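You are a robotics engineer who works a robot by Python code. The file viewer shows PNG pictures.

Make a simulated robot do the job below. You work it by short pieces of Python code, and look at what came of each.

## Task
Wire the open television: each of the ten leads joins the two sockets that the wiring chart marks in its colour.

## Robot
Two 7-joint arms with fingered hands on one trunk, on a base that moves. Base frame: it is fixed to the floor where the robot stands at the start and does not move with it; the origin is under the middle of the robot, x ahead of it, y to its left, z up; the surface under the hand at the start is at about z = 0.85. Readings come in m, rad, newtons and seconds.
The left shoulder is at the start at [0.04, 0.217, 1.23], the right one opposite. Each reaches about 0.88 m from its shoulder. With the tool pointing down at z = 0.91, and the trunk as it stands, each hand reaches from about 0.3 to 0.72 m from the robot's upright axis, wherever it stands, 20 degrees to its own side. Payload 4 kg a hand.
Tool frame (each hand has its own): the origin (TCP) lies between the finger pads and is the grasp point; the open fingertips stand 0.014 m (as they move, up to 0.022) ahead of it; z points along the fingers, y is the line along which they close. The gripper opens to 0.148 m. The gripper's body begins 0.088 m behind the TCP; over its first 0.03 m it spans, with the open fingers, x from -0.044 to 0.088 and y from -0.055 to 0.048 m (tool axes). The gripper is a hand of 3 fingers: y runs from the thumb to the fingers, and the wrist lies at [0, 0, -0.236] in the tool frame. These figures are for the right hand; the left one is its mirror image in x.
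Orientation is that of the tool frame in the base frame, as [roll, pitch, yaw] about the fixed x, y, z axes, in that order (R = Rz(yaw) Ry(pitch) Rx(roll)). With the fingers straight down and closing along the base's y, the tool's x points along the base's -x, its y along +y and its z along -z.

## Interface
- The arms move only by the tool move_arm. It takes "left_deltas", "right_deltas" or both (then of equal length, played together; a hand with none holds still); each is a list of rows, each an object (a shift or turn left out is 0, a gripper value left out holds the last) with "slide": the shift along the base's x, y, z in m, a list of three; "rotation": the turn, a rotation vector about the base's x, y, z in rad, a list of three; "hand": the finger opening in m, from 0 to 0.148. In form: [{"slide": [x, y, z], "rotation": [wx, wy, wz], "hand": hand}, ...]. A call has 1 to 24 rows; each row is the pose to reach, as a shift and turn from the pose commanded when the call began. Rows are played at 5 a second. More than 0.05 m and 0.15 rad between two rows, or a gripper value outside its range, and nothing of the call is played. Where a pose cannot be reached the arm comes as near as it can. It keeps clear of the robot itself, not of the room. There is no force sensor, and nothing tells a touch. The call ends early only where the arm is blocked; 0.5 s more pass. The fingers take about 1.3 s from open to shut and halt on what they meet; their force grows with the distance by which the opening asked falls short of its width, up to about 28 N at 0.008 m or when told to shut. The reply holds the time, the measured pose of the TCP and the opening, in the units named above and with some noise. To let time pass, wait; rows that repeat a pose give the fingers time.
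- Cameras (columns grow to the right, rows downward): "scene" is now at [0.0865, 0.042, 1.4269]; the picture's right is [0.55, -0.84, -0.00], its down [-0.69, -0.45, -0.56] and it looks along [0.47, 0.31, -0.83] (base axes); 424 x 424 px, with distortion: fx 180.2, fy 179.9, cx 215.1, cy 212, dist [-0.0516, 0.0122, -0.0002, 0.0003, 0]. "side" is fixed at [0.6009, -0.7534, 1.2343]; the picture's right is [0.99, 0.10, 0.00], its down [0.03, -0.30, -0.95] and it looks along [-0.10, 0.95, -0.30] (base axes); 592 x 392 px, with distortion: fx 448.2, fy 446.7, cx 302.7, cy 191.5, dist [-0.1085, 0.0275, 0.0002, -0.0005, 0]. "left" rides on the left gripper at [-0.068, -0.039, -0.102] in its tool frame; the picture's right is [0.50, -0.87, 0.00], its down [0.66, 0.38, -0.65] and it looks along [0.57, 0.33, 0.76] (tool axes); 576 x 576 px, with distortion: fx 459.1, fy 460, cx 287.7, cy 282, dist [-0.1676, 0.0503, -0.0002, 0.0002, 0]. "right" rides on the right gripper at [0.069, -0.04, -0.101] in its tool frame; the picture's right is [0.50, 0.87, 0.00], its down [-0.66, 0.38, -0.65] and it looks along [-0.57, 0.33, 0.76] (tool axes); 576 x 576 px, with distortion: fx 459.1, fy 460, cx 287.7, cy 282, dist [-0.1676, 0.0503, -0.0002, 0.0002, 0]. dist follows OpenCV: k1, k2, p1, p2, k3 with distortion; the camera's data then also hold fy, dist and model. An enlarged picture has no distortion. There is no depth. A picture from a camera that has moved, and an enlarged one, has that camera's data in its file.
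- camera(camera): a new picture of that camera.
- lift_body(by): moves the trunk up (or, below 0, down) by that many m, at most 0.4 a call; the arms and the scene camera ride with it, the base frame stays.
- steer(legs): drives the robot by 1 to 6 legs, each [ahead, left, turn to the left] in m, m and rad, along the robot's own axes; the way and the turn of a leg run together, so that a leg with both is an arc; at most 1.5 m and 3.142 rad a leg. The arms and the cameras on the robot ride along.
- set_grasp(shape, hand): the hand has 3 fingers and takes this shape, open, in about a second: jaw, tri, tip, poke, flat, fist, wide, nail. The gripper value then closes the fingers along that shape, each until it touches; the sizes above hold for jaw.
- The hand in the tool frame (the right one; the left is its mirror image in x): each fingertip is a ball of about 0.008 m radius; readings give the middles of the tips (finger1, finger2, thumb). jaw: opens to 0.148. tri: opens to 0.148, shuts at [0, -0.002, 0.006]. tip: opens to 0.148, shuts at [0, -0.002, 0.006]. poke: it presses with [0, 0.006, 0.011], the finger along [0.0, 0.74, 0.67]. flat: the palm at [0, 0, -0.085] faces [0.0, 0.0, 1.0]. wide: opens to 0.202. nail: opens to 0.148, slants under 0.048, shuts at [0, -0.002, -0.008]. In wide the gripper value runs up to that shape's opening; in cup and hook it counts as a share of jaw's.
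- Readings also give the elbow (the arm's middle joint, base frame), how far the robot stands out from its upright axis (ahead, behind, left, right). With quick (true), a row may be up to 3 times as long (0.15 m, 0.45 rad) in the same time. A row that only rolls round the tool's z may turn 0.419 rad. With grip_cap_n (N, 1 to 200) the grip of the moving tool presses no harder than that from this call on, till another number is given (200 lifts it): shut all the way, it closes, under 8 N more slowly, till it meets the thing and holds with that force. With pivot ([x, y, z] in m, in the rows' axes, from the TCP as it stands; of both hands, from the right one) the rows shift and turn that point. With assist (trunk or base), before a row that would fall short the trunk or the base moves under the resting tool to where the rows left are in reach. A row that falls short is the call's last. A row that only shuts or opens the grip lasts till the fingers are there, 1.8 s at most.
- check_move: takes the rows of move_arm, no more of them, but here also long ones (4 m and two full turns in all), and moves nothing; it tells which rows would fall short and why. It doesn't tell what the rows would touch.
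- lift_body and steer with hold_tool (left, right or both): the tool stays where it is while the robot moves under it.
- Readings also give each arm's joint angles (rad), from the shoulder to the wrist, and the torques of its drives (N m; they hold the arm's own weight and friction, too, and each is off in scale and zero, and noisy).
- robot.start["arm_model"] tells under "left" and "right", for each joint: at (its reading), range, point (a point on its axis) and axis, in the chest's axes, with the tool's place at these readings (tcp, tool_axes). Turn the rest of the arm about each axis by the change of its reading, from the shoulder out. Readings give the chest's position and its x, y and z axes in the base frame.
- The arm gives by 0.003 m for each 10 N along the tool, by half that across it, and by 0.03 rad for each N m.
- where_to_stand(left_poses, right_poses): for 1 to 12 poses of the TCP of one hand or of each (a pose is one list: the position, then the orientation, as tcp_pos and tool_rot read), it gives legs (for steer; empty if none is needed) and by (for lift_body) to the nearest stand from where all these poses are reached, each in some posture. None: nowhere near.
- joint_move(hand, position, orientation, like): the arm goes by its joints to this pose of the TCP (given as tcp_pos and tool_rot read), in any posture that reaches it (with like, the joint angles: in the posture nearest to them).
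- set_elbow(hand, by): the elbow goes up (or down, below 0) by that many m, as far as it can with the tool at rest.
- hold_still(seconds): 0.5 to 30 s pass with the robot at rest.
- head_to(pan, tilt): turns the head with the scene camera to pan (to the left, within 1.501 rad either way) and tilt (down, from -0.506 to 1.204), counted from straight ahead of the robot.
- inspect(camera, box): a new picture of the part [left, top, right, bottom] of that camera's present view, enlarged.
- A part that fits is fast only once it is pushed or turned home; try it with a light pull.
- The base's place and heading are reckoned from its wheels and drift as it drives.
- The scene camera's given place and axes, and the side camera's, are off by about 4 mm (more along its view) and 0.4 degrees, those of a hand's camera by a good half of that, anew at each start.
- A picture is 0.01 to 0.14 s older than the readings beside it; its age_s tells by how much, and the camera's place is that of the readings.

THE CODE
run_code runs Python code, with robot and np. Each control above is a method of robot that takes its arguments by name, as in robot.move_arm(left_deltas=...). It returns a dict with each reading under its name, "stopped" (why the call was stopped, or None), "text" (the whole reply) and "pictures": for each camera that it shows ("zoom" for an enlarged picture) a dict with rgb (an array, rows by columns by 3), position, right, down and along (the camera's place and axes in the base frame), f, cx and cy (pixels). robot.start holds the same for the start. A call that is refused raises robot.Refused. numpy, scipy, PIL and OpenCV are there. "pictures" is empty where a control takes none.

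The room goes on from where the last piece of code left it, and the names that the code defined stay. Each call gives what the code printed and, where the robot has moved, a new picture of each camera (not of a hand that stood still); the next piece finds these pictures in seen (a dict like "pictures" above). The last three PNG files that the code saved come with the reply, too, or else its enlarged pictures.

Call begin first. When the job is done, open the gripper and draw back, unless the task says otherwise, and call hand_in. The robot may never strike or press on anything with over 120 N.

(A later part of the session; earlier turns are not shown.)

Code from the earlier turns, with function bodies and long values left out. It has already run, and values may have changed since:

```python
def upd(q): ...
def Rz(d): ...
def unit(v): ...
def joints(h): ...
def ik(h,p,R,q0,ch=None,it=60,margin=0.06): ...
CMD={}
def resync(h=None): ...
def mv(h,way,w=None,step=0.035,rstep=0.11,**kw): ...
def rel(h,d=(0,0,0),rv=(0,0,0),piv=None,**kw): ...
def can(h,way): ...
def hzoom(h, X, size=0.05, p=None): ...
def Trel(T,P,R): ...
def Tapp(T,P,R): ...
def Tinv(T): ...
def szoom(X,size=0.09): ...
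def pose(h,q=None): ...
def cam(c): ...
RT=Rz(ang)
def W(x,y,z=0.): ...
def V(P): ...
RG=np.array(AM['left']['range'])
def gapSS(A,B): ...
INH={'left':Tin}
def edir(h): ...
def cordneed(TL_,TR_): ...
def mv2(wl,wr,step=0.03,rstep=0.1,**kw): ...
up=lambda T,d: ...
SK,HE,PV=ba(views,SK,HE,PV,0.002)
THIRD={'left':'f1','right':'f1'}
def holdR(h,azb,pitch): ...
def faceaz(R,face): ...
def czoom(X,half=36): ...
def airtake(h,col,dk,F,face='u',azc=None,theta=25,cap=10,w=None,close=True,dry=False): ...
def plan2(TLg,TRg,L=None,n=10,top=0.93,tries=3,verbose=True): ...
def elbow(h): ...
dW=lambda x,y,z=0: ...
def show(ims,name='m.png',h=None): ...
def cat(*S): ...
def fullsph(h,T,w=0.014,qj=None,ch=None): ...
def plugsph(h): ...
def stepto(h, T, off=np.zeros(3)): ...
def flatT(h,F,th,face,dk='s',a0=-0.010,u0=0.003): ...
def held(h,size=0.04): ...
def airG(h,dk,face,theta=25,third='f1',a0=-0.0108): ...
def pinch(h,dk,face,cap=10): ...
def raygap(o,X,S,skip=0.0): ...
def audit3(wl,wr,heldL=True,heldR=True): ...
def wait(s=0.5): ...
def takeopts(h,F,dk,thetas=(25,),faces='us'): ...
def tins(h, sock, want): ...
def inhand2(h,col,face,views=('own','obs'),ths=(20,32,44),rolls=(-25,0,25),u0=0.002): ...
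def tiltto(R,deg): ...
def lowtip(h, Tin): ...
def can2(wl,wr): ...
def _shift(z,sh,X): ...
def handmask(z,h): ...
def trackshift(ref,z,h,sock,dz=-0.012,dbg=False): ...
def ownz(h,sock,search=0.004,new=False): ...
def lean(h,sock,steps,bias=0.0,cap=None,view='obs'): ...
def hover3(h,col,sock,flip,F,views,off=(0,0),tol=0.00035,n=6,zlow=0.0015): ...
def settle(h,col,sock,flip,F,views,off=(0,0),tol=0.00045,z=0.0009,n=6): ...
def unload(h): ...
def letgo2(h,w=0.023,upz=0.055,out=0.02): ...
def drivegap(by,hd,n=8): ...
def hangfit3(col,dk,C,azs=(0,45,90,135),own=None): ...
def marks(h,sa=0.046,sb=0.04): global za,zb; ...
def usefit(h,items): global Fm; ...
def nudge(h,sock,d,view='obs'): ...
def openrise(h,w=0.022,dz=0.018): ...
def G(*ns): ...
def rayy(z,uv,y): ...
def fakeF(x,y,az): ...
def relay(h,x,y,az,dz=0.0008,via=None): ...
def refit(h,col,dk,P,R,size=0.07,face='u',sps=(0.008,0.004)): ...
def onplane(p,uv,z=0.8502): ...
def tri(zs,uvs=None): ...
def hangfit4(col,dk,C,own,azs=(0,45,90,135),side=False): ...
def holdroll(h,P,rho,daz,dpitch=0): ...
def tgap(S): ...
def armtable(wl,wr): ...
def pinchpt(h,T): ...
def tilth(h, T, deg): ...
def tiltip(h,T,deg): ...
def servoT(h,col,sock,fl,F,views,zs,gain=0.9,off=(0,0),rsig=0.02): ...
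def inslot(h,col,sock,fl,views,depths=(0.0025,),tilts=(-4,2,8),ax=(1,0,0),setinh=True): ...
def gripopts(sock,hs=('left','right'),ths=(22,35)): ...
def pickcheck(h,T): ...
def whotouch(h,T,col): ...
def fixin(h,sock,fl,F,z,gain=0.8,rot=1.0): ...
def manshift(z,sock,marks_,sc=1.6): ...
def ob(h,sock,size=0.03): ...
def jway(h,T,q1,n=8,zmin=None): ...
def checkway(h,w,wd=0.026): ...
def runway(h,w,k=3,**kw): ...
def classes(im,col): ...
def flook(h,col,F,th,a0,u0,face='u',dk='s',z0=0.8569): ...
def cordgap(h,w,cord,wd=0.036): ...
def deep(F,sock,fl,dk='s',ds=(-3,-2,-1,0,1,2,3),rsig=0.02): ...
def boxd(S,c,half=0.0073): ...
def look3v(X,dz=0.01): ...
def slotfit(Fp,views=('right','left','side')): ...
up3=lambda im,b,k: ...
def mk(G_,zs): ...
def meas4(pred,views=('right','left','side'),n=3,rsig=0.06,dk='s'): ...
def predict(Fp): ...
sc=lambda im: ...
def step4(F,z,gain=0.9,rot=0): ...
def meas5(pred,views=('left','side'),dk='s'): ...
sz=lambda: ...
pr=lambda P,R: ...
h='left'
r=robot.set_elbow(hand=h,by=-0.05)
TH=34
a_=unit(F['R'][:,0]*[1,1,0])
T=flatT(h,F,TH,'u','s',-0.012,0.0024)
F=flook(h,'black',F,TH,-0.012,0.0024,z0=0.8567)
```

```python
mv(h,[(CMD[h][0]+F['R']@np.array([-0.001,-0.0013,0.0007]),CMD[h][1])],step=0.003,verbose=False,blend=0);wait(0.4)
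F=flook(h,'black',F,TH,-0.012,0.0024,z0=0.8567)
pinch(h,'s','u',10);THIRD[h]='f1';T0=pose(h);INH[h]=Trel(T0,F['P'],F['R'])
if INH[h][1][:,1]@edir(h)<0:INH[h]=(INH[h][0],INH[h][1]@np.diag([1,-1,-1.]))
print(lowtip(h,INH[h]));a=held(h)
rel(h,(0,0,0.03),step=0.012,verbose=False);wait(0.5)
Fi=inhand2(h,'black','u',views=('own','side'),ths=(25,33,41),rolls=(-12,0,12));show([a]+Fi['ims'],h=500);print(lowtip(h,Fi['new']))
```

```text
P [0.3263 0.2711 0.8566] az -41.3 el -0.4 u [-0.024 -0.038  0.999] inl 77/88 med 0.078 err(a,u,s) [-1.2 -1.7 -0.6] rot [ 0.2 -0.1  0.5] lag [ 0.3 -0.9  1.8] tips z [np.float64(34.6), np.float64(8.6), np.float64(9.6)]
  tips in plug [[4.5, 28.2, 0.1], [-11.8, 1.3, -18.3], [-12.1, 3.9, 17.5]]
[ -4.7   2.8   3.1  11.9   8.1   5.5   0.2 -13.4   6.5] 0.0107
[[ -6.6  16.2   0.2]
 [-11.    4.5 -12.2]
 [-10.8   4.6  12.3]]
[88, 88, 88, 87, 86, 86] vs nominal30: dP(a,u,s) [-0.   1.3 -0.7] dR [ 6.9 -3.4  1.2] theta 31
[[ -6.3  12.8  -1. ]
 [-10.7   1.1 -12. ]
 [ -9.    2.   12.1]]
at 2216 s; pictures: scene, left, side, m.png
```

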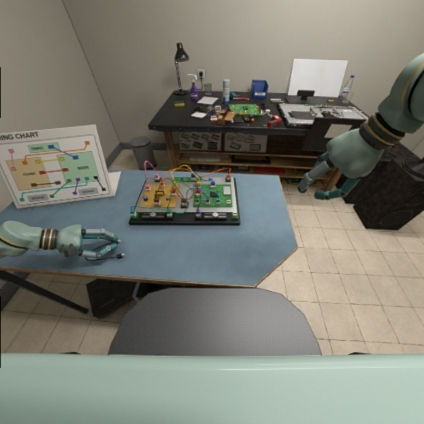

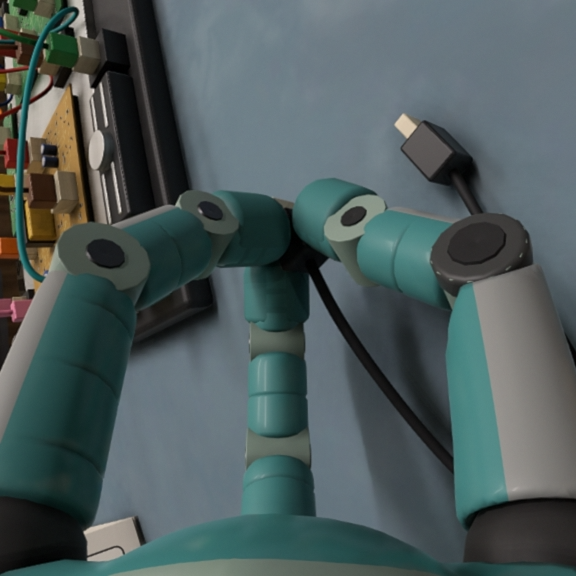

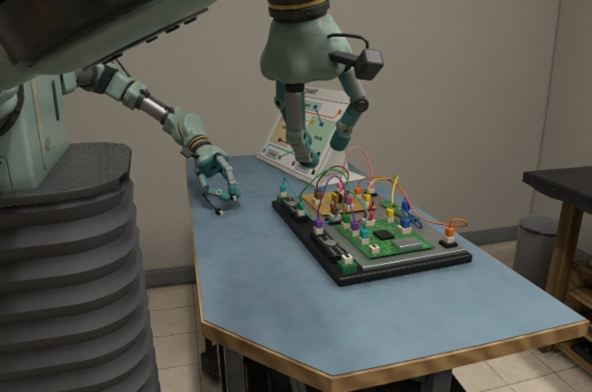

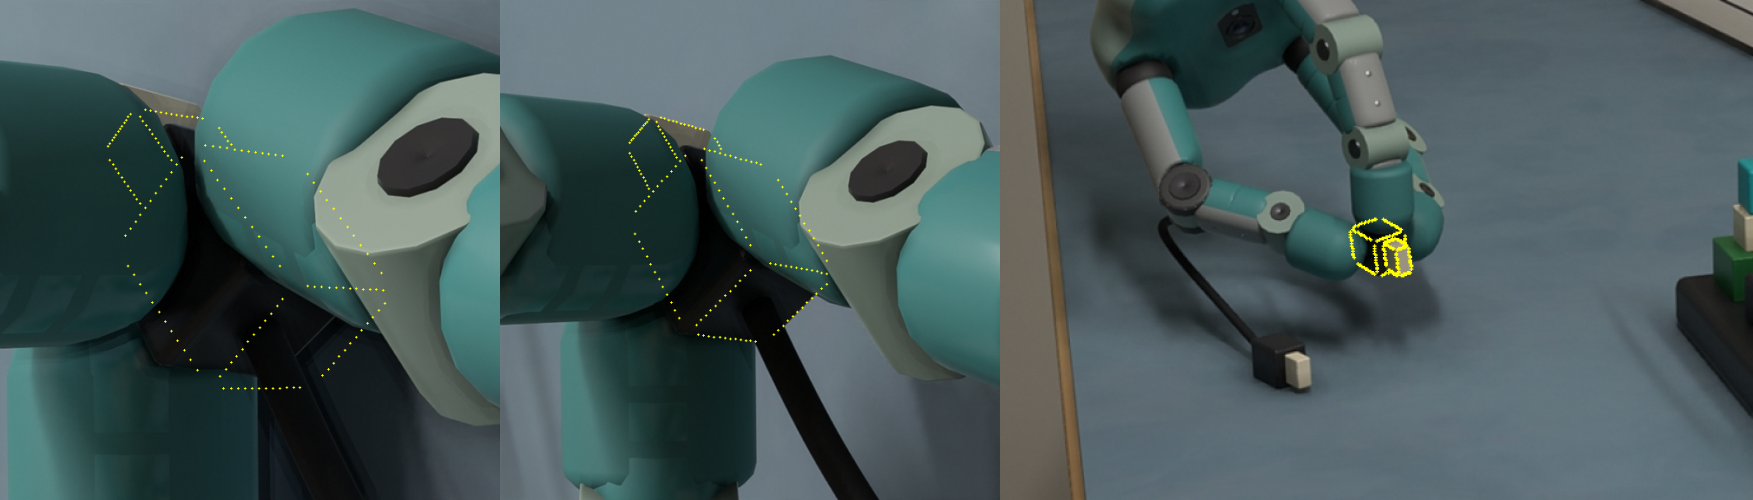

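```python
INH[h]=Fi['new'];P0=V(CMD[h][0])
w=[(W(P0[0],P0[1],1.0),holdR(h,112,28)),(W(0.41,0.10,1.12),holdR(h,105,18)),(W(0.42,0.04,1.22),holdR(h,95,10)),(W(0.44,-0.08,1.25),holdR(h,85,5)),(W(0.44,-0.2,1.25),holdR(h,78,5))]
g=checkway(h,w,0.012);ok,t=can(h,w);print(ok,'' if ok else t)
```

```text
table 0.168 tv 0.122 cords 0.118 chart 0.237 other 0.217 margin 0.37 j6 1.00 ok 1 [ 1.91  0.77 -1.87  1.71 -0.09  1.04  2.29]
True
at 2216 s; pictures: scene, side
```

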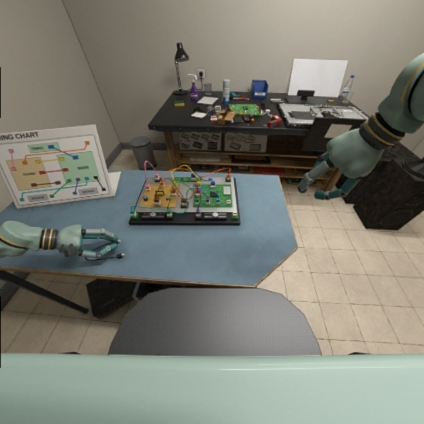

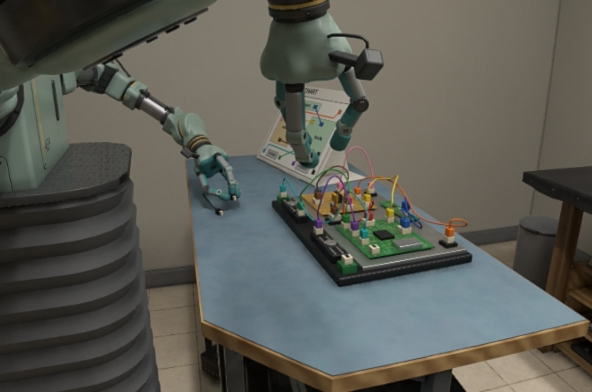

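```python
mv(h,w,step=0.02);wait(5);print(joints(h));g=W(0.44,-0.17,1.06)
za=szoom(g,0.12);zb=czoom(g,50);zr=hzoom('right',g,0.2);show([za['rgb'],zb['rgb'],zr['rgb']],h=500)
```

```text
left at [0.4848 0.0035 1.2502] err mm [1.5 1.6 0.2] deg [0.1 0.2 0. ] w 0.0125
[ 1.792  0.803 -1.698  1.728 -0.241  1.012  2.435]
at 2230 s; pictures: scene, left, side, m.png
```

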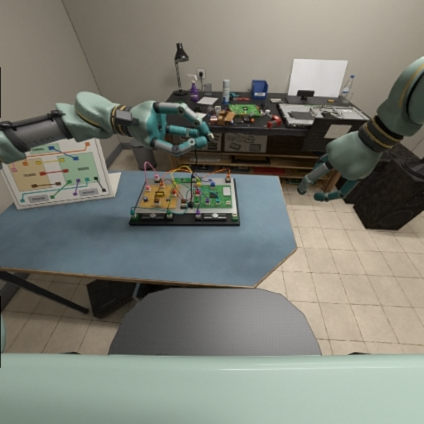

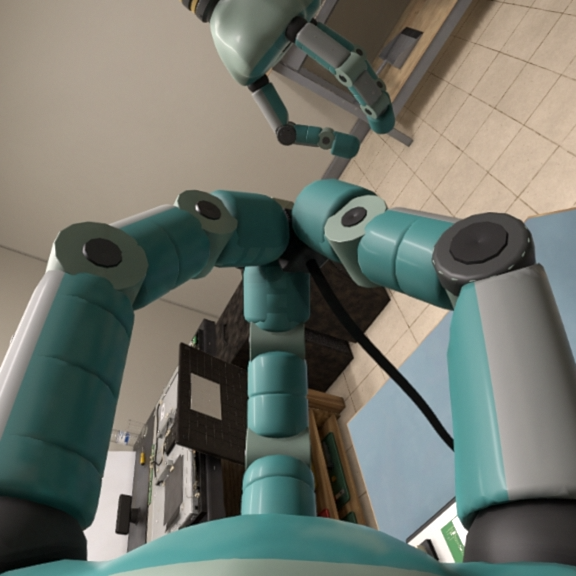

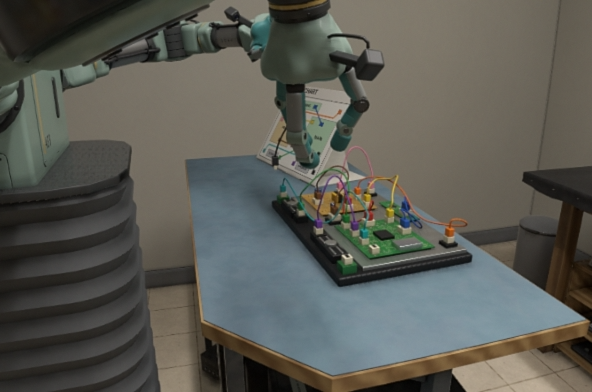

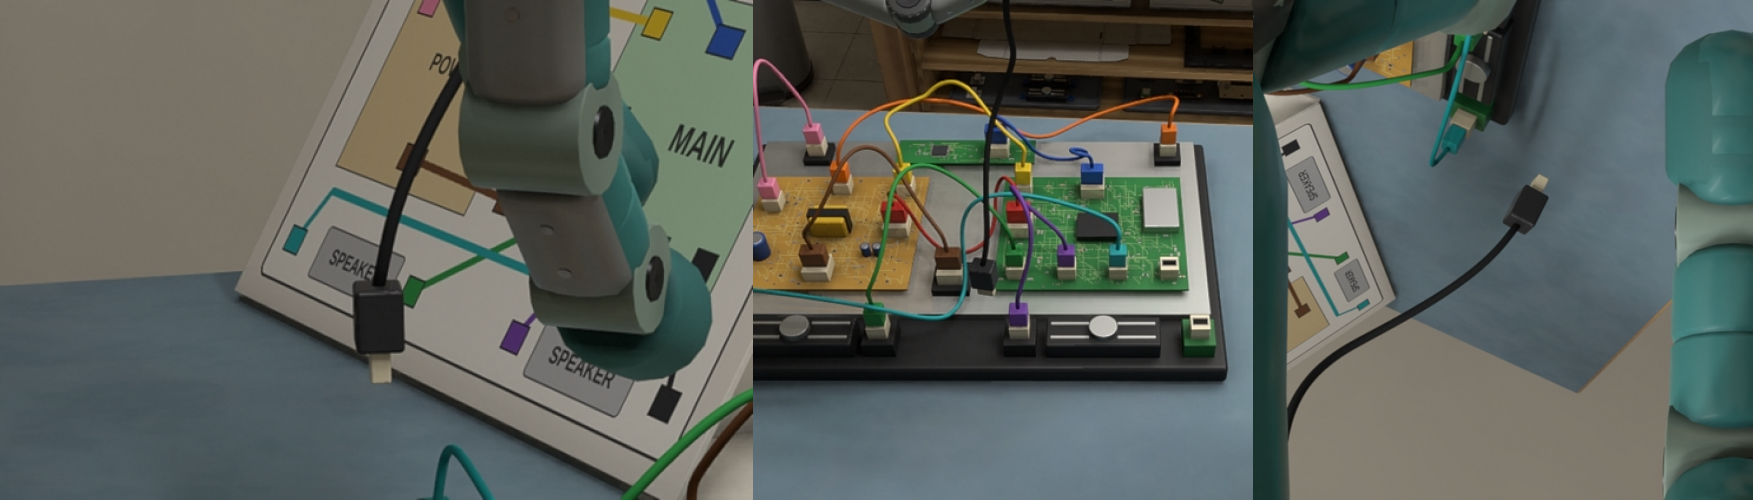

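```python
C,e=tri([(za,(379*393/500,318*393/500)),(zb,((984-753)*424/500,273*424/500)),(zr,((1527-1253)*576/500,210*576/500))]);print(V(C),np.round(e,4))
F=hangfit4('black','s',C,'right',side=True);show(F['ims'],h=420);THIRD['right']='f1';takeopts('right',F,'s',thetas=(18,23))
```

```text
[ 0.4429 -0.1567  1.0397] [0.0005 0.0001 0.0006]
[147, 74, 76, 133] P(tv) [ 0.4443 -0.1534  1.0302] saz -11.9 a [ 0.019  0.04  -0.999] inl 147/331 med 0.177 u az 78 s az 348
u 18 az 78 cost 1.91 margin 0.21 gap -0.076 cord 0.013
u 18 az 258 cost 0.21 margin 0.69 gap -0.037 cord 0.003
u 23 az 78 cost 2.80 margin 0.14 gap -0.075 cord 0.023
u 23 az 258 cost 0.21 margin 0.65 gap -0.026 cord 0.013
s 18 az 348 cost 1.63 margin 0.23 gap -0.023 cord 0.002
s 18 az 168 cost 0.45 margin 0.43 gap -0.023 cord 0.014
s 23 az 348 cost 2.22 margin 0.17 gap -0.006 cord 0.012
s 23 az 168 cost 0.48 margin 0.41 gap -0.007 cord 0.023
at 2230 s; pictures: m.png
```

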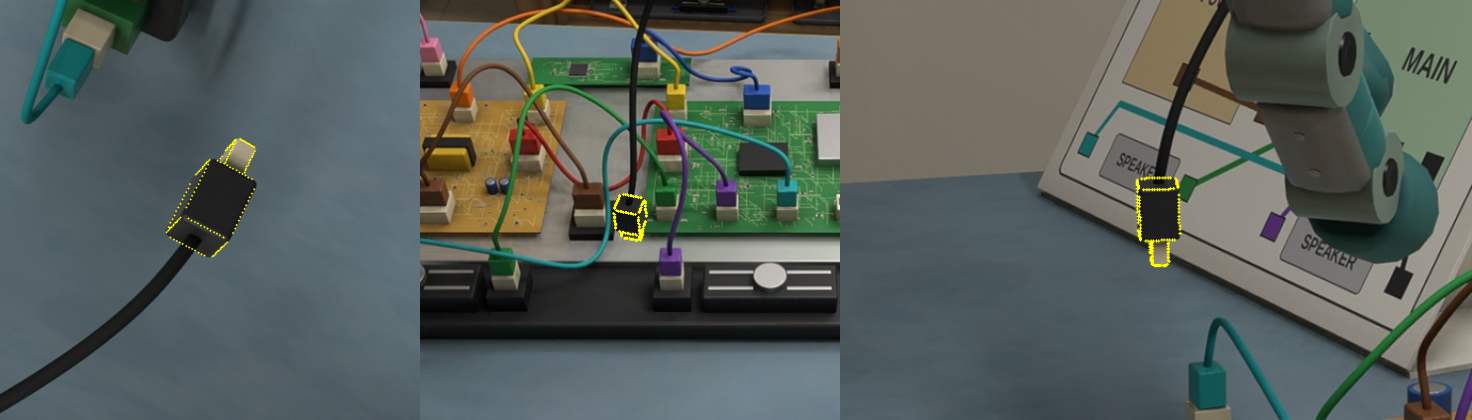

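```python
Pl=CMD['left'][0];off0=V(F['P'])-V(Pl);print(off0)
Rt=F['R'] if abs(faceaz(F['R'],'u')%360-258)<30 else F['R']@np.diag([1,-1,-1.])
for azb in(78,110,140):
  for pit in(5,-15,-35):
    Tl=(Pl,holdR('left',azb,pit));ql,ok=ik('left',*Tl,joints('left'),it=60)
    if not ok:print(azb,pit,'no');continue
    phi=31-pit;f=(90-phi)/64;d=0.047*f;zz=0.243-0.023*f**2
    Pp=Pl+dW(np.cos(np.radians(azb+6)),np.sin(np.radians(azb+6)))*d-[0,0,zz]
    B=cat(fullsph('left',Tl,0.012,ql),(np.array([Tapp(Tl,*INH['left'])[0]]),np.array([0.012])));o=[]
    for th in(20,25,30):
        T=Tapp((Pp,Rt),*airG('right','s','u',th));q,ok=ik('right',*T,joints('right'),it=60);o.append(round(float(gapSS(fullsph('right',T,0.036,q),B)),3))
    print(azb,pit,o,ql.round(2))
```

```text
[ 0.0039  0.0464 -0.2198]
78 5 [-0.036, -0.022, -0.005] [ 1.78  0.8  -1.7   1.71 -0.24  1.03  2.42]
78 -15 [-0.022, -0.005, 0.015] [ 1.47  0.79 -1.48  1.73 -0.01  1.01  2.15]
78 -35 [-0.004, 0.015, 0.035] [ 1.18  0.7  -1.29  1.73  0.16  1.08  1.88]
110 5 [-0.035, -0.018, 0.001] [ 1.95  0.96 -1.83  2.23 -0.   -0.02  2.83]
110 -15 [-0.023, -0.003, 0.017] [ 1.12  0.9  -1.07  2.25  0.25 -0.04  2.25]
110 -35 [-0.005, 0.015, 0.036] [ 0.71  0.65 -0.75  2.16  0.38  0.18  1.73]
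140 5 no
140 -15 no
140 -35 [-0.006, 0.012, 0.031] [ 0.52  0.39 -0.65  2.42 -0.23 -0.57  2.15]
at 2230 s; pictures: none, as the robot has not moved
```

```python
w=[(W(0.44,-0.195,1.265),holdR('left',78,-15)),(W(0.44,-0.19,1.28),holdR('left',78,-38))];g=checkway('left',w,0.012);ok,t=can('left',w);print(ok)
if ok and g[:5].min()>0.03:mv('left',w,step=0.01,rstep=0.06);wait(6)
C=W(0.443,-0.172,1.05);F=hangfit4('black','s',C,'right',side=True);show(F['ims'],h=420);takeopts('right',F,'s',thetas=(23,27))
```

```text
table 0.177 tv 0.161 cords 0.103 chart 0.328 other 0.225 margin 0.76 j6 1.01 ok 1 [ 1.2   0.71 -1.26  1.75  0.23  1.06  1.88]
True
left at [0.4788 0.0104 1.2796] err mm [-0.4 -0.6 -0.4] deg [ 0.3 -0.1  0.1] w 0.0117
[36, 47, 43, 37] P(tv) [ 0.4455 -0.1718  1.0426] saz 47.4 a [ 0.131  0.147 -0.98 ] inl 47/132 med 0.349 u az 137 s az 47
u 23 az 137 cost 0.58 margin 0.40 gap -0.016 cord 0.023
u 23 az 317 cost 0.46 margin 0.51 gap 0.011 cord 0.015
u 27 az 137 cost 0.69 margin 0.36 gap -0.022 cord 0.030
u 27 az 317 cost 0.48 margin 0.47 gap 0.015 cord 0.022
s 23 az 47 cost 1.82 margin 0.20 gap -0.043 cord 0.004
s 23 az 227 cost 0.30 margin 0.36 gap 0.021 cord 0.029
s 27 az 47 cost 2.41 margin 0.11 gap -0.046 cord 0.012
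s 27 az 227 cost 0.41 margin 0.31 gap 0.035 cord 0.036
at 2239 s; pictures: scene, left, side, m.png
```

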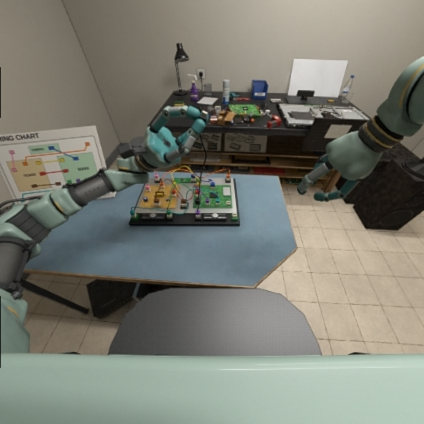

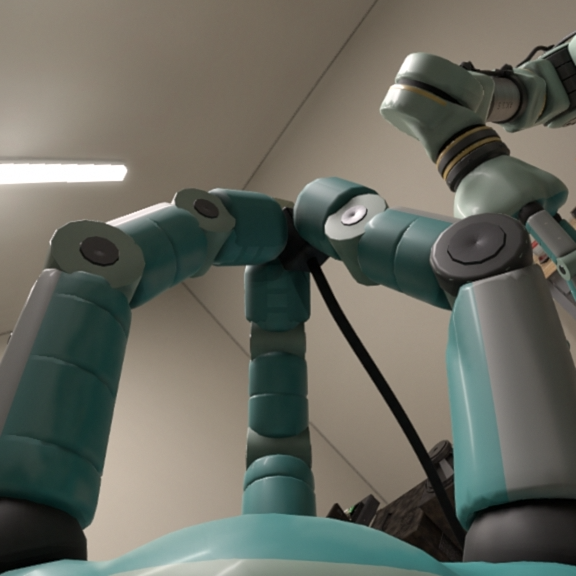

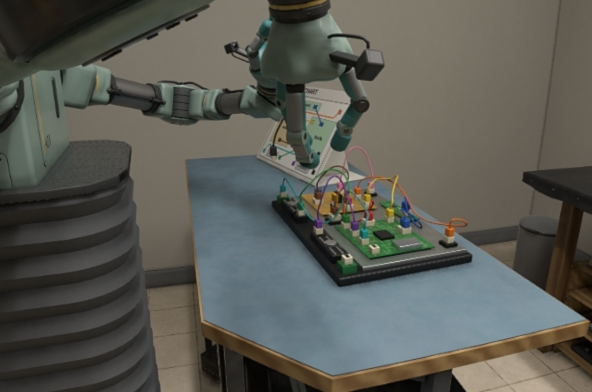

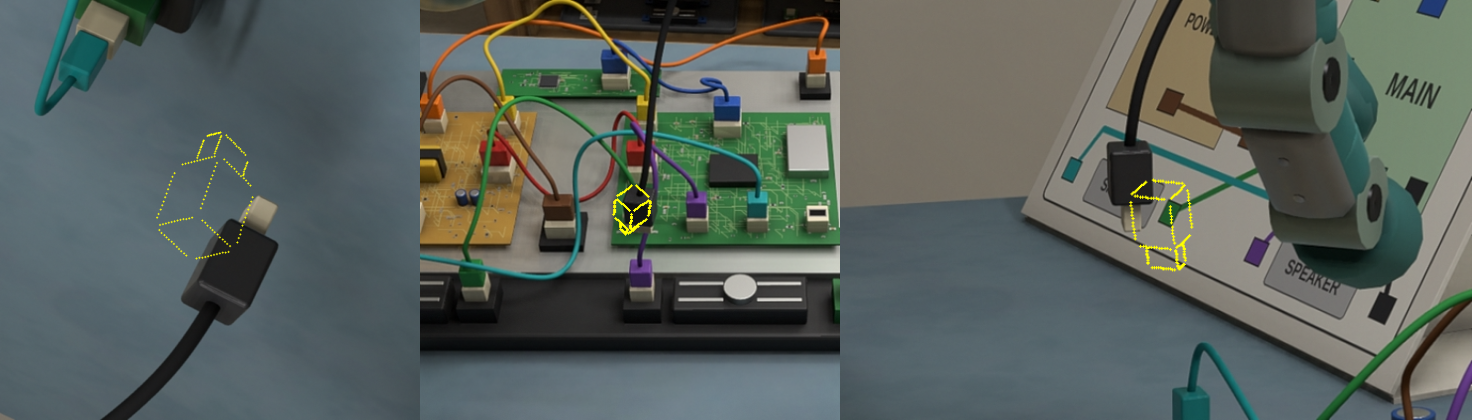

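```python
z1=hzoom('right',C,0.05);z3=szoom(C,0.03)
C2,e=tri([(z1,(230*576/420,272*576/420)),(z3,((1130-840)*z3['rgb'].shape[0]/420,173*z3['rgb'].shape[0]/420))]);print(V(C2),np.round(e,4))
F=hangfit4('black','s',C2,'right',side=True);show(F['ims'],h=420);takeopts('right',F,'s',thetas=(23,27))
```

```text
[ 0.4343 -0.176   1.0628] [0.0002 0.0002]
[169, 75, 113, 68] P(tv) [ 0.433  -0.1783  1.0565] saz -10.3 a [ 0.01   0.038 -0.999] inl 169/332 med 0.142 u az 80 s az 350
u 23 az 80 cost 2.62 margin 0.11 gap -0.048 cord 0.018
u 23 az 260 cost 0.16 margin 0.60 gap 0.009 cord 0.019
u 27 az 260 cost 0.16 margin 0.57 gap 0.024 cord 0.026
s 23 az 350 cost 2.62 margin 0.06 gap -0.055 cord 0.009
s 23 az 170 cost 0.41 margin 0.48 gap 0.004 cord 0.025
s 27 az 170 cost 0.43 margin 0.47 gap 0.015 cord 0.032
at 2239 s; pictures: m.png
```

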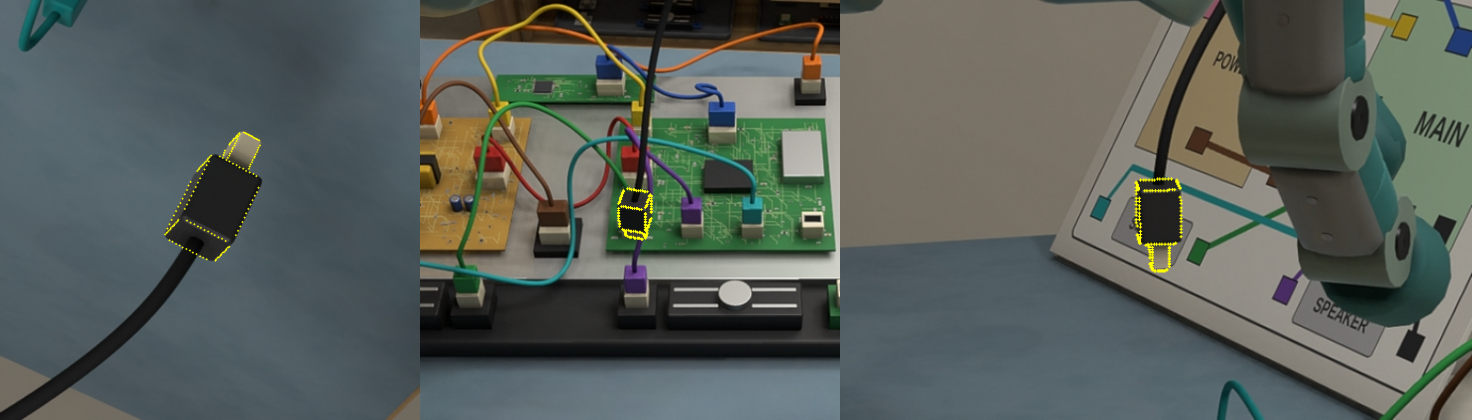

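```python
Fh=F;F=airtake('right','black','s',Fh,face='u',azc=260,theta=26,cap=10,close=False);print(F and F['ok'],joints('right'))
print('gap',gapSS(fullsph('right',CMD['right'],0.036),cat(fullsph('left',CMD['left']),plugsph('left'))))
show(F['ims'][-1:]+[czoom(F['P']+[0,0,0.1],80)['rgb']],h=500)
```

```text
face u az 260 tool z [ 0.09  0.46 -0.88] hand gap 0.041 tv 0.204
[68, 68, 39, 40] P(tv) [ 0.4315 -0.1803  1.0539] saz 171.3 a [-0.013  0.017 -1.   ] inl 68/80 med 0.062
P(tv) [ 0.4315 -0.1802  1.0539] saz 171.3 a [-0.012  0.016 -1.   ] inl 66/78 med 0.062 d [  1.5   9.6 -17.8] rv [-1.6  0.7  1.6]
P(tv) [ 0.4319 -0.1788  1.0545] saz 170.3 a [-0.007  0.018 -1.   ] inl 64/78 med 0.063 d [-0.5  1.5 -0.2] rv [ 0.1 -0.3 -0.9]
P(tv) [ 0.4319 -0.1795  1.0556] saz 171.3 a [-0.016  0.028 -0.999] inl 70/79 med 0.060 d [ 0.5  0.4 -0.1] rv [0.3 0.7 0.8]
True [ 1.667  0.442 -1.461  1.946  2.068 -1.433 -1.566]
gap 0.015584226700900383
at 2248 s; pictures: scene, right, side, m.png
```

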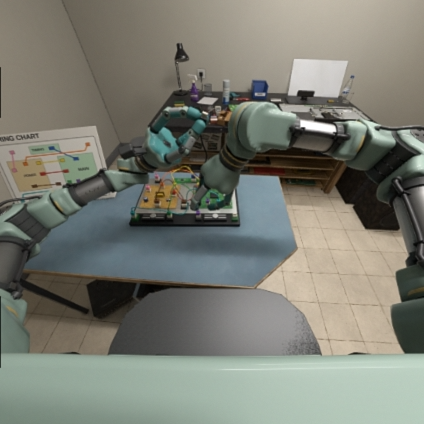

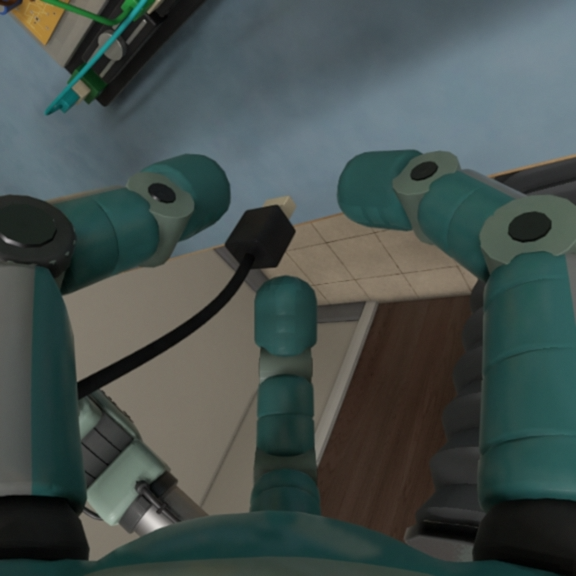

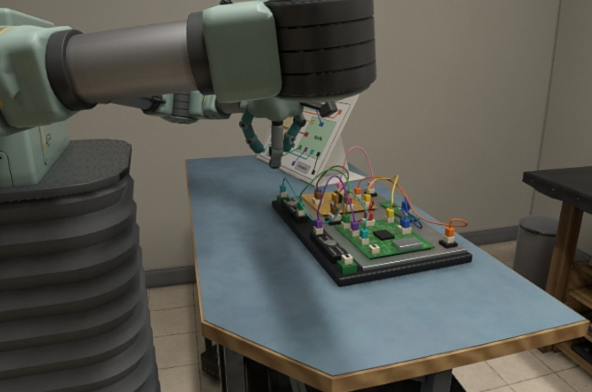

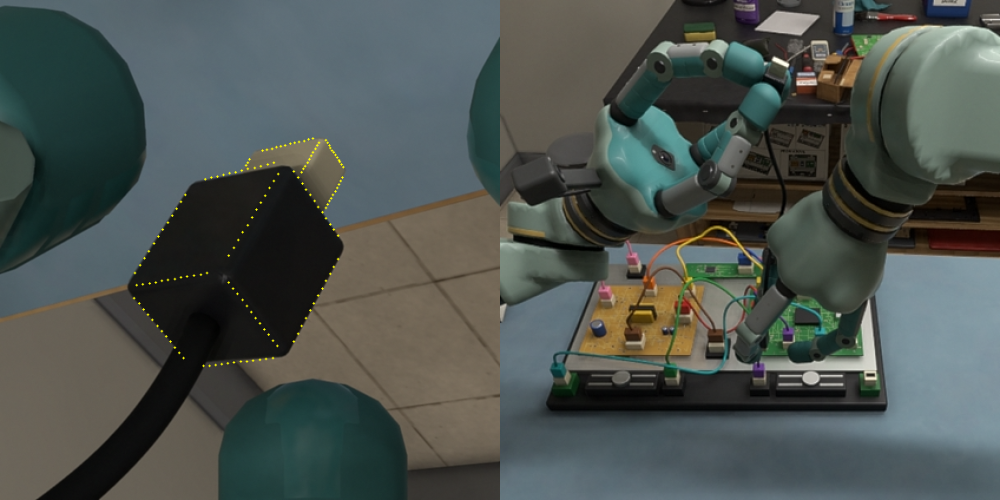

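```python
h='right';pinch(h,'s','u',10);INH[h]=Tinv(F['G'])
Fi=inhand2(h,'black','u',views=('own',),ths=(18,26,34),rolls=(-12,0,12));show(Fi['ims']+[held(h)],h=500);print(lowtip(h,Fi['new']),lowtip(h,INH[h]));L=cordneed(CMD['left'],CMD['right']);print(L);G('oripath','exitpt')
```

```text
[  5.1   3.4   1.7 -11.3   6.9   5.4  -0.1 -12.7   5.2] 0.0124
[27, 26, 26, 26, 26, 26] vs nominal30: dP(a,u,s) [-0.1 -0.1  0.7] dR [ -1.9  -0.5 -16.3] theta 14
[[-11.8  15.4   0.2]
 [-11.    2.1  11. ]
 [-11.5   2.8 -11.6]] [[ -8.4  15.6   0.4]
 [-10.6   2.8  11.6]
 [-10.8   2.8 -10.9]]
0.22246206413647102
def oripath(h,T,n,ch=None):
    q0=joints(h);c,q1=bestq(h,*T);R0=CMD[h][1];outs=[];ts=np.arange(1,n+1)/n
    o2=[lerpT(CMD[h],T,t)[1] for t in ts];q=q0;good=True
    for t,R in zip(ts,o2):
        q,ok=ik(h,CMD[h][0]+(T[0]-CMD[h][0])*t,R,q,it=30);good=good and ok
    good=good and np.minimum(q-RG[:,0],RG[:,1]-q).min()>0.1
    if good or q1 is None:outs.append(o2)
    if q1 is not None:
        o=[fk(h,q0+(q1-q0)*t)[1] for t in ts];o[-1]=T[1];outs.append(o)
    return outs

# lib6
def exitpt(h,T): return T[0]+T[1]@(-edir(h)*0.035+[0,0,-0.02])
at 2253 s; pictures: scene, right, side, m.png
```

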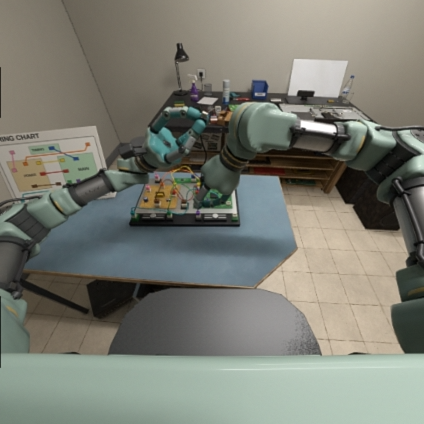

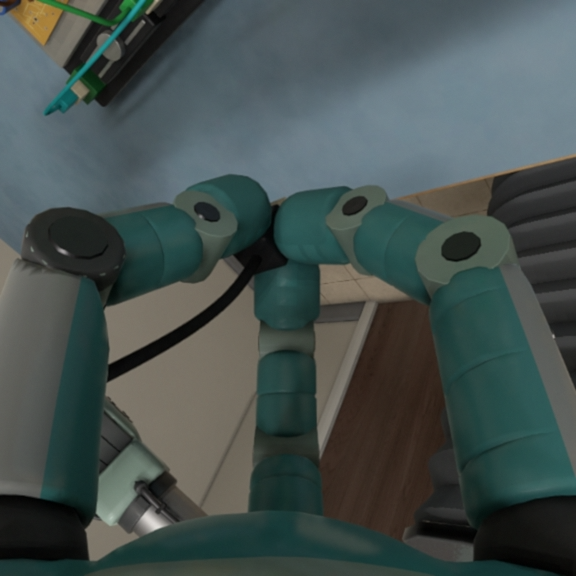

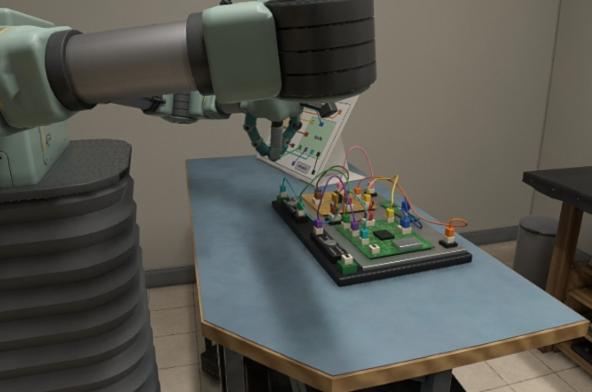

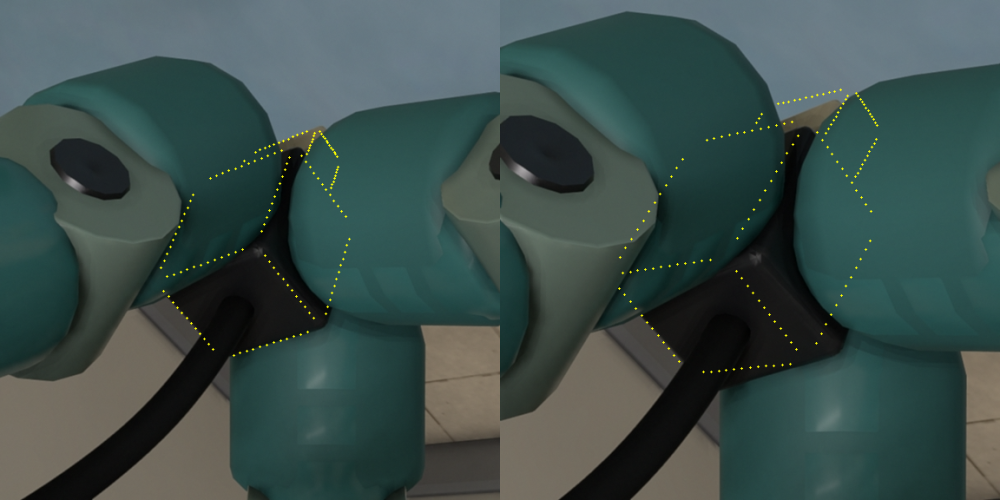

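```python
INH['right']=Fi['new'];TB,flB=tins('left','blackB',90);TA,flA=tins('right','blackA',270)
TLs=(W(0.44,-0.10,1.12),TB[1]);TRs=(W(0.45,-0.245,1.10),TA[1]);print(cordneed(TLs,TRs))
p=plan2(TLs,TRs,L=L+0.02,n=12)
if p:
    wl,wr=p;audit3(wl,wr);print(armtable(wl,wr));print([round(float(cordneed(a,b)),3) for a,b in zip(wl,wr)]);print([V(a[0]).round(2).tolist() for a in wl]);print([V(a[0]).round(2).tolist() for a in wr])
    print([(RT.T@a[1]@edir('left')).round(1).tolist() for a in wl]);print([(RT.T@a[1][:,2]).round(1).tolist() for a in wl])
```

```text
left blackB flip 1 z [ 0.01 -0.52 -0.86] cords {'green': 0.016, 'purple': -0.001, 'teal': -0.01} plugs 0.041
right blackA flip 0 z [ 0.02  0.24 -0.97] cords {} plugs 0.027
0.18045227467142155
checked only 10 of 12
plan2 cost 0.00 hh 0.044 cord 0.207 tv 0.140 True
full gap 0.018 (start 0.018) min|j6| 1.16 cords 0.087 chart 0.250 [ 1.5  0.8 -1.1  1.9 -1.8  1.8  0.2] [ 1.8  0.4 -1.5  1.8  2.4 -1.7 -1.8]
{'left': np.float64(0.18069999999999994), 'right': np.float64(0.2778999999999999)}
[0.207, 0.194, 0.186, 0.18, 0.176, 0.173, 0.172, 0.17, 0.17, 0.171, 0.174, 0.18]
[[0.44, -0.18, 1.27], [0.44, -0.18, 1.25], [0.44, -0.17, 1.24], [0.44, -0.16, 1.23], [0.44, -0.15, 1.21], [0.44, -0.14, 1.2], [0.44, -0.14, 1.19], [0.44, -0.13, 1.17], [0.44, -0.12, 1.16], [0.44, -0.12, 1.15], [0.44, -0.11, 1.13], [0.44, -0.1, 1.12]]
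[[0.43, -0.19, 1.07], [0.43, -0.2, 1.07], [0.44, -0.2, 1.08], [0.44, -0.21, 1.08], [0.44, -0.21, 1.08], [0.44, -0.22, 1.08], [0.44, -0.22, 1.09], [0.44, -0.23, 1.09], [0.44, -0.23, 1.09], [0.45, -0.24, 1.09], [0.45, -0.24, 1.1], [0.45, -0.24, 1.1]]
[[-0.0, 0.6, 0.8], [-0.2, 0.6, 0.8], [-0.4, 0.6, 0.7], [-0.5, 0.7, 0.6], [-0.6, 0.7, 0.4], [-0.6, 0.7, 0.3], [-0.6, 0.8, 0.1], [-0.6, 0.8, -0.1], [-0.5, 0.8, -0.2], [-0.4, 0.8, -0.4], [-0.3, 0.8, -0.5], [-0.1, 0.8, -0.5]]
[[-0.3, -0.8, 0.6], [-0.5, -0.7, 0.5], [-0.6, -0.7, 0.3], [-0.7, -0.7, 0.2], [-0.8, -0.6, -0.0], [-0.8, -0.6, -0.2], [-0.7, -0.6, -0.4], [-0.6, -0.5, -0.5], [-0.5, -0.5, -0.7], [-0.4, -0.5, -0.8], [-0.2, -0.5, -0.8], [0.0, -0.5, -0.9]]
at 2253 s; pictures: scene, side
```

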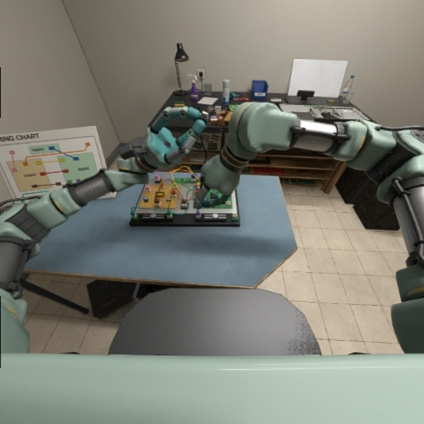

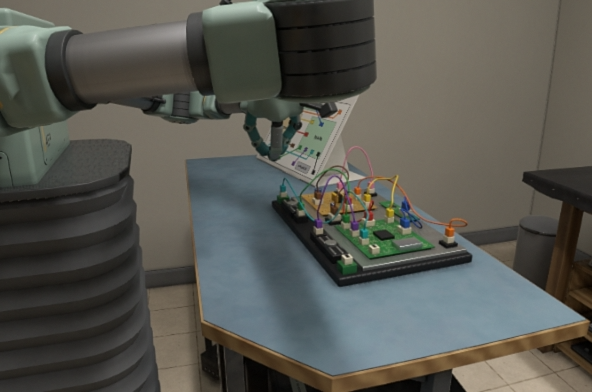

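```python
mv2(wl[:6],wr[:6],step=0.02,rstep=0.08,verbose=False);wait(0.3);a=czoom(W(0.44,-0.18,1.15),80)['rgb']
ok,t=can2(wl[6:],wr[6:]);print(ok);g=audit3(wl[6:],wr[6:])
if ok and g>0.012:mv2(wl[6:],wr[6:],step=0.02,rstep=0.08);wait(0.5)
print(joints('left'),joints('right'));show([a,czoom(W(0.44,-0.18,1.12),80)['rgb'],held('left'),held('right')],h=450)
```

```text
True
full gap 0.055 (start 0.055) min|j6| 1.58 cords 0.124 chart 0.266 [ 1.5  0.8 -1.1  1.9 -1.8  1.8  0.2] [ 1.8  0.4 -1.5  1.8  2.4 -1.7 -1.8]
left at [0.4412 0.0933 1.1194] err mm [-0.4  0.5 -0.6] deg [-0.1 -0.2 -0.2] w 0.011
right at [ 0.5117 -0.0355  1.1005] err mm [ 0.5 -0.7  0.5] deg [ 0.1  0.1 -0. ] w 0.0119
[ 1.51   0.806 -1.096  1.92  -1.801  1.787  0.215] [ 1.819  0.435 -1.52   1.789  2.372 -1.714 -1.738]
at 2266 s; pictures: scene, right, left, side, m.png
```

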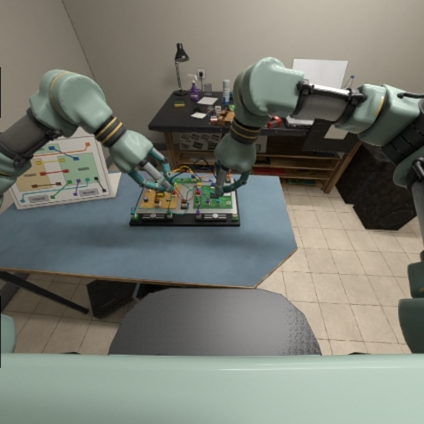

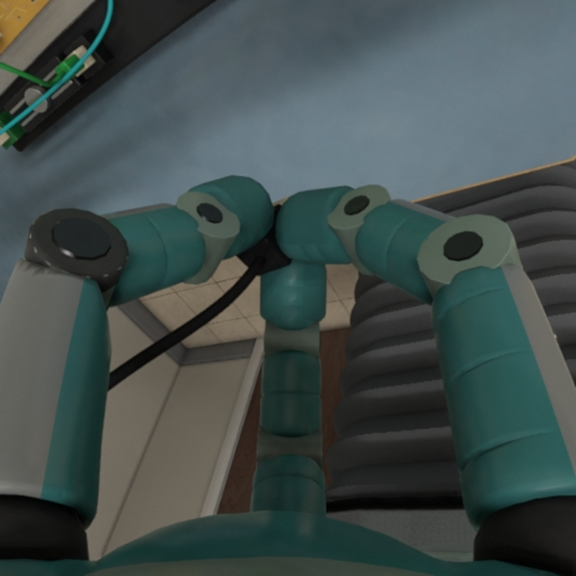

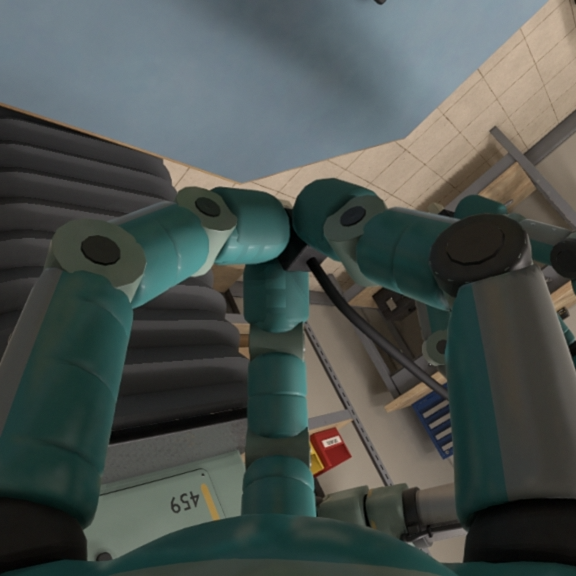

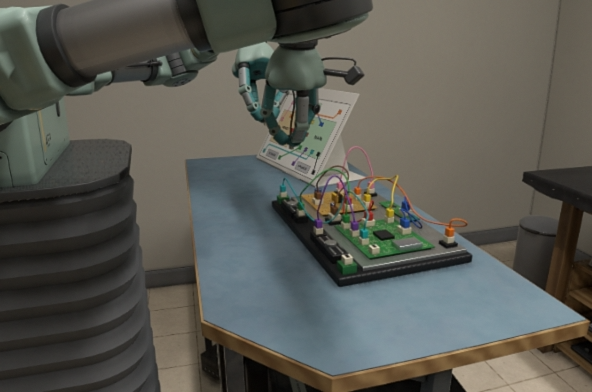

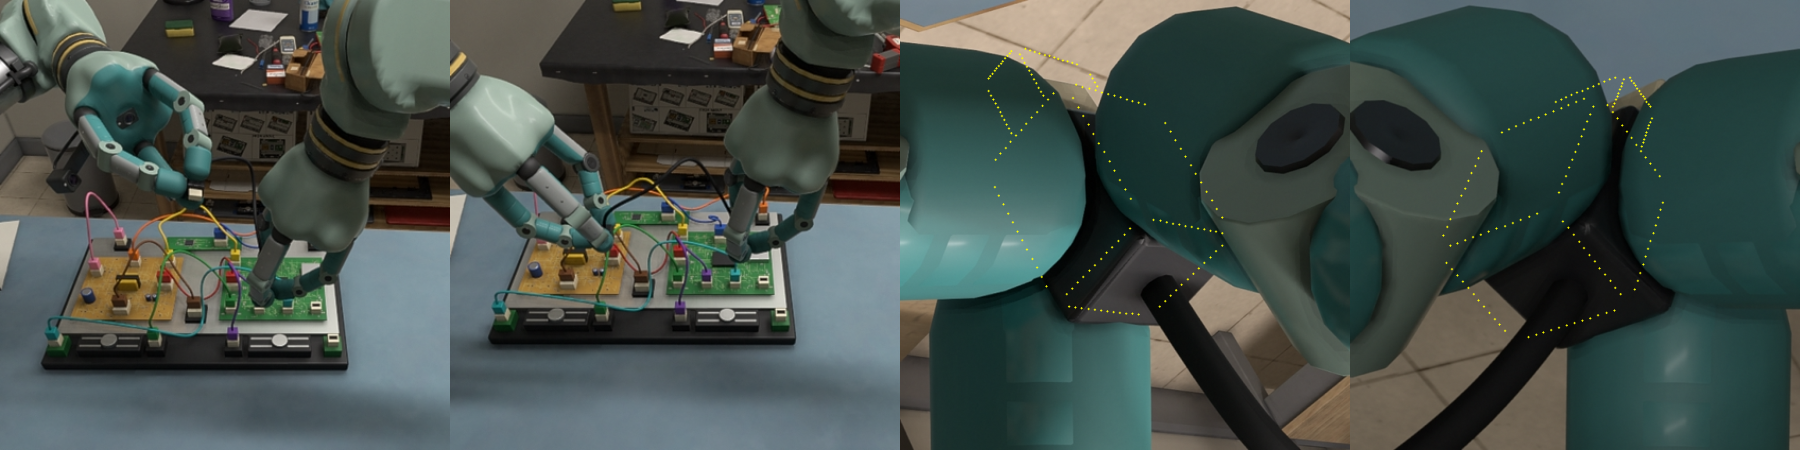

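```python
sock='blackB';X=SK[sock];col='black';cs=np.array(cam('side')['position']);IL=fullsph('left',TB,0.014);res=[]
q0=joints('right')
for x in(0.52,0.55,0.58):
  for y in(-0.40,-0.42,-0.44):
    for z in(0.93,0.96):
      for yaw in(0,20):
        T=(W(x,y,z),Rz(yaw)@TA[1]);q,ok=ik('right',*T,q0,it=40)
        if not ok:continue
        A=fullsph('right',T,0.014,q);cp=T[0]+T[1]@np.array([0.069,-0.04,-0.101]);al=T[1]@np.array([-0.57,0.33,0.76])
        res.append((x,y,z,yaw,round(float(gapSS(A,IL)),3),round(float(cordneed(TB,T)),3),round(float(raygap(cs,X+[0,0,0.005],A)),3),round(float(raygap(cp,X+[0,0,0.003],(A[0][:25],A[1][:25]))),3),round(float(np.degrees(np.arccos(unit(X-cp)@al)))),round(float(np.minimum(q-RG[:,0],RG[:,1]-q).min()),2)))
for r in res:
    if r[4]>0.02 and r[5]<0.205:print(r)
```

```text
(0.52, -0.4, 0.93, 0, 0.073, 0.145, -0.012, -0.002, 22, 0.74)
(0.52, -0.4, 0.93, 20, 0.073, 0.149, -0.014, 0.008, 29, 0.4)
(0.52, -0.4, 0.96, 0, 0.076, 0.157, 0.001, 0.002, 20, 0.73)
(0.52, -0.4, 0.96, 20, 0.073, 0.16, -0.001, 0.015, 27, 0.44)
(0.52, -0.42, 0.93, 0, 0.092, 0.164, -0.015, -0.006, 24, 0.7)
(0.52, -0.42, 0.93, 20, 0.092, 0.168, -0.017, 0.009, 32, 0.36)
(0.52, -0.42, 0.96, 0, 0.096, 0.174, -0.003, 0.001, 22, 0.72)
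(0.52, -0.42, 0.96, 20, 0.091, 0.177, -0.005, 0.014, 30, 0.4)
(0.52, -0.44, 0.93, 0, 0.112, 0.184, -0.017, -0.007, 27, 0.66)
(0.52, -0.44, 0.93, 20, 0.11, 0.187, -0.019, 0.011, 35, 0.32)
(0.52, -0.44, 0.96, 0, 0.116, 0.192, -0.006, -0.0, 24, 0.69)
(0.52, -0.44, 0.96, 20, 0.109, 0.195, -0.008, 0.014, 33, 0.36)
(0.55, -0.4, 0.93, 0, 0.074, 0.146, -0.007, -0.001, 16, 0.66)
(0.55, -0.4, 0.93, 20, 0.073, 0.146, -0.006, -0.002, 23, 0.32)
(0.55, -0.4, 0.96, 0, 0.075, 0.158, 0.007, -0.006, 13, 0.69)
(0.55, -0.4, 0.96, 20, 0.067, 0.158, 0.008, 0.004, 21, 0.36)
(0.55, -0.42, 0.93, 0, 0.093, 0.165, -0.011, -0.002, 19, 0.62)
(0.55, -0.42, 0.93, 20, 0.092, 0.165, -0.01, -0.002, 27, 0.28)
(0.55, -0.42, 0.96, 0, 0.094, 0.175, 0.002, -0.007, 16, 0.66)
(0.55, -0.42, 0.96, 20, 0.085, 0.175, 0.003, 0.005, 25, 0.32)
(0.55, -0.44, 0.93, 0, 0.113, 0.185, -0.014, -0.005, 22, 0.58)
(0.55, -0.44, 0.93, 20, 0.112, 0.185, -0.013, 0.0, 30, 0.25)
(0.55, -0.44, 0.96, 0, 0.112, 0.193, -0.001, -0.006, 19, 0.62)
(0.55, -0.44, 0.96, 20, 0.104, 0.193, -0.001, 0.005, 28, 0.29)
(0.58, -0.4, 0.93, 0, 0.079, 0.16, 0.002, 0.01, 12, 0.57)
(0.58, -0.4, 0.93, 20, 0.076, 0.155, 0.005, -0.002, 19, 0.22)
(0.58, -0.4, 0.96, 0, 0.073, 0.17, 0.016, 0.003, 8, 0.6)
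(0.58, -0.4, 0.96, 20, 0.067, 0.166, 0.019, -0.005, 16, 0.27)
(0.58, -0.42, 0.93, 0, 0.098, 0.176, -0.003, 0.008, 16, 0.53)
(0.58, -0.42, 0.93, 20, 0.096, 0.173, 0.001, -0.008, 23, 0.19)
(0.58, -0.42, 0.96, 0, 0.092, 0.185, 0.011, 0.003, 12, 0.57)
(0.58, -0.42, 0.96, 20, 0.086, 0.182, 0.015, -0.004, 20, 0.23)
(0.58, -0.44, 0.93, 0, 0.118, 0.194, -0.006, 0.004, 19, 0.49)
(0.58, -0.44, 0.93, 20, 0.116, 0.191, -0.003, -0.008, 26, 0.16)
(0.58, -0.44, 0.96, 0, 0.112, 0.201, 0.007, 0.001, 15, 0.53)
(0.58, -0.44, 0.96, 20, 0.104, 0.199, 0.01, -0.003, 23, 0.2)
at 2266 s; pictures: none, as the robot has not moved
```

```python
TRw=(W(0.585,-0.395,0.975),TA[1]);TLh=up(TB,0.035)
wl=[(W(0.47,-0.2,1.11),TB[1]),(W(0.50,-0.29,1.08),TB[1]),(TB[0]+dW(-0.005,-0.015,0.11),TB[1]),TLh]
wr=[(W(0.49,-0.335,1.10),TA[1]),(W(0.54,-0.41,1.09),TA[1]),(W(0.58,-0.42,1.04),TA[1]),TRw]
g=audit3(wl,wr);at=armtable(wl,wr);print(at,[round(float(cordneed(a,b)),3) for a,b in zip(wl,wr)]);ok,t=can2(wl,wr);print(ok)
if ok and g>0.02 and min(at.values())>0.03:mv2(wl,wr,step=0.018);wait(0.8)
print(joints('left'),joints('right'),V(elbow('right')));show([szoom(X+[0,0,0.04],0.15)['rgb'],czoom(X+[0,0,0.04],50)['rgb']],h=550)
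```

```text
full gap 0.073 (start 0.100) min|j6| 1.46 cords 0.012 chart 0.338 [ 1.3  0.3 -1.3  1.4 -2.1  1.5  0.2] [ 1.5  0.5 -1.4  1.3  2.2 -1.8 -2.4]
{'left': np.float64(0.13890000000000016), 'right': np.float64(0.20050000000000004)} [0.17, 0.16, 0.167, 0.161]
True
left at [ 0.6007 -0.0426  0.943 ] err mm [-0.1 -0.1 -0.6] deg [ 0.2  0.1 -0.1] w 0.011
right at [ 0.6974 -0.1145  0.9745] err mm [ 0.9  0.3 -0.5] deg [ 0.4 -0.1 -0.1] w 0.0113
[ 1.29   0.286 -1.299  1.45  -2.051  1.459  0.271] [ 1.494  0.565 -1.426  1.295  2.196 -1.773 -2.365] [ 0.0596 -0.7012  1.1875]
at 2273 s; pictures: scene, right, left, side, m.png
```

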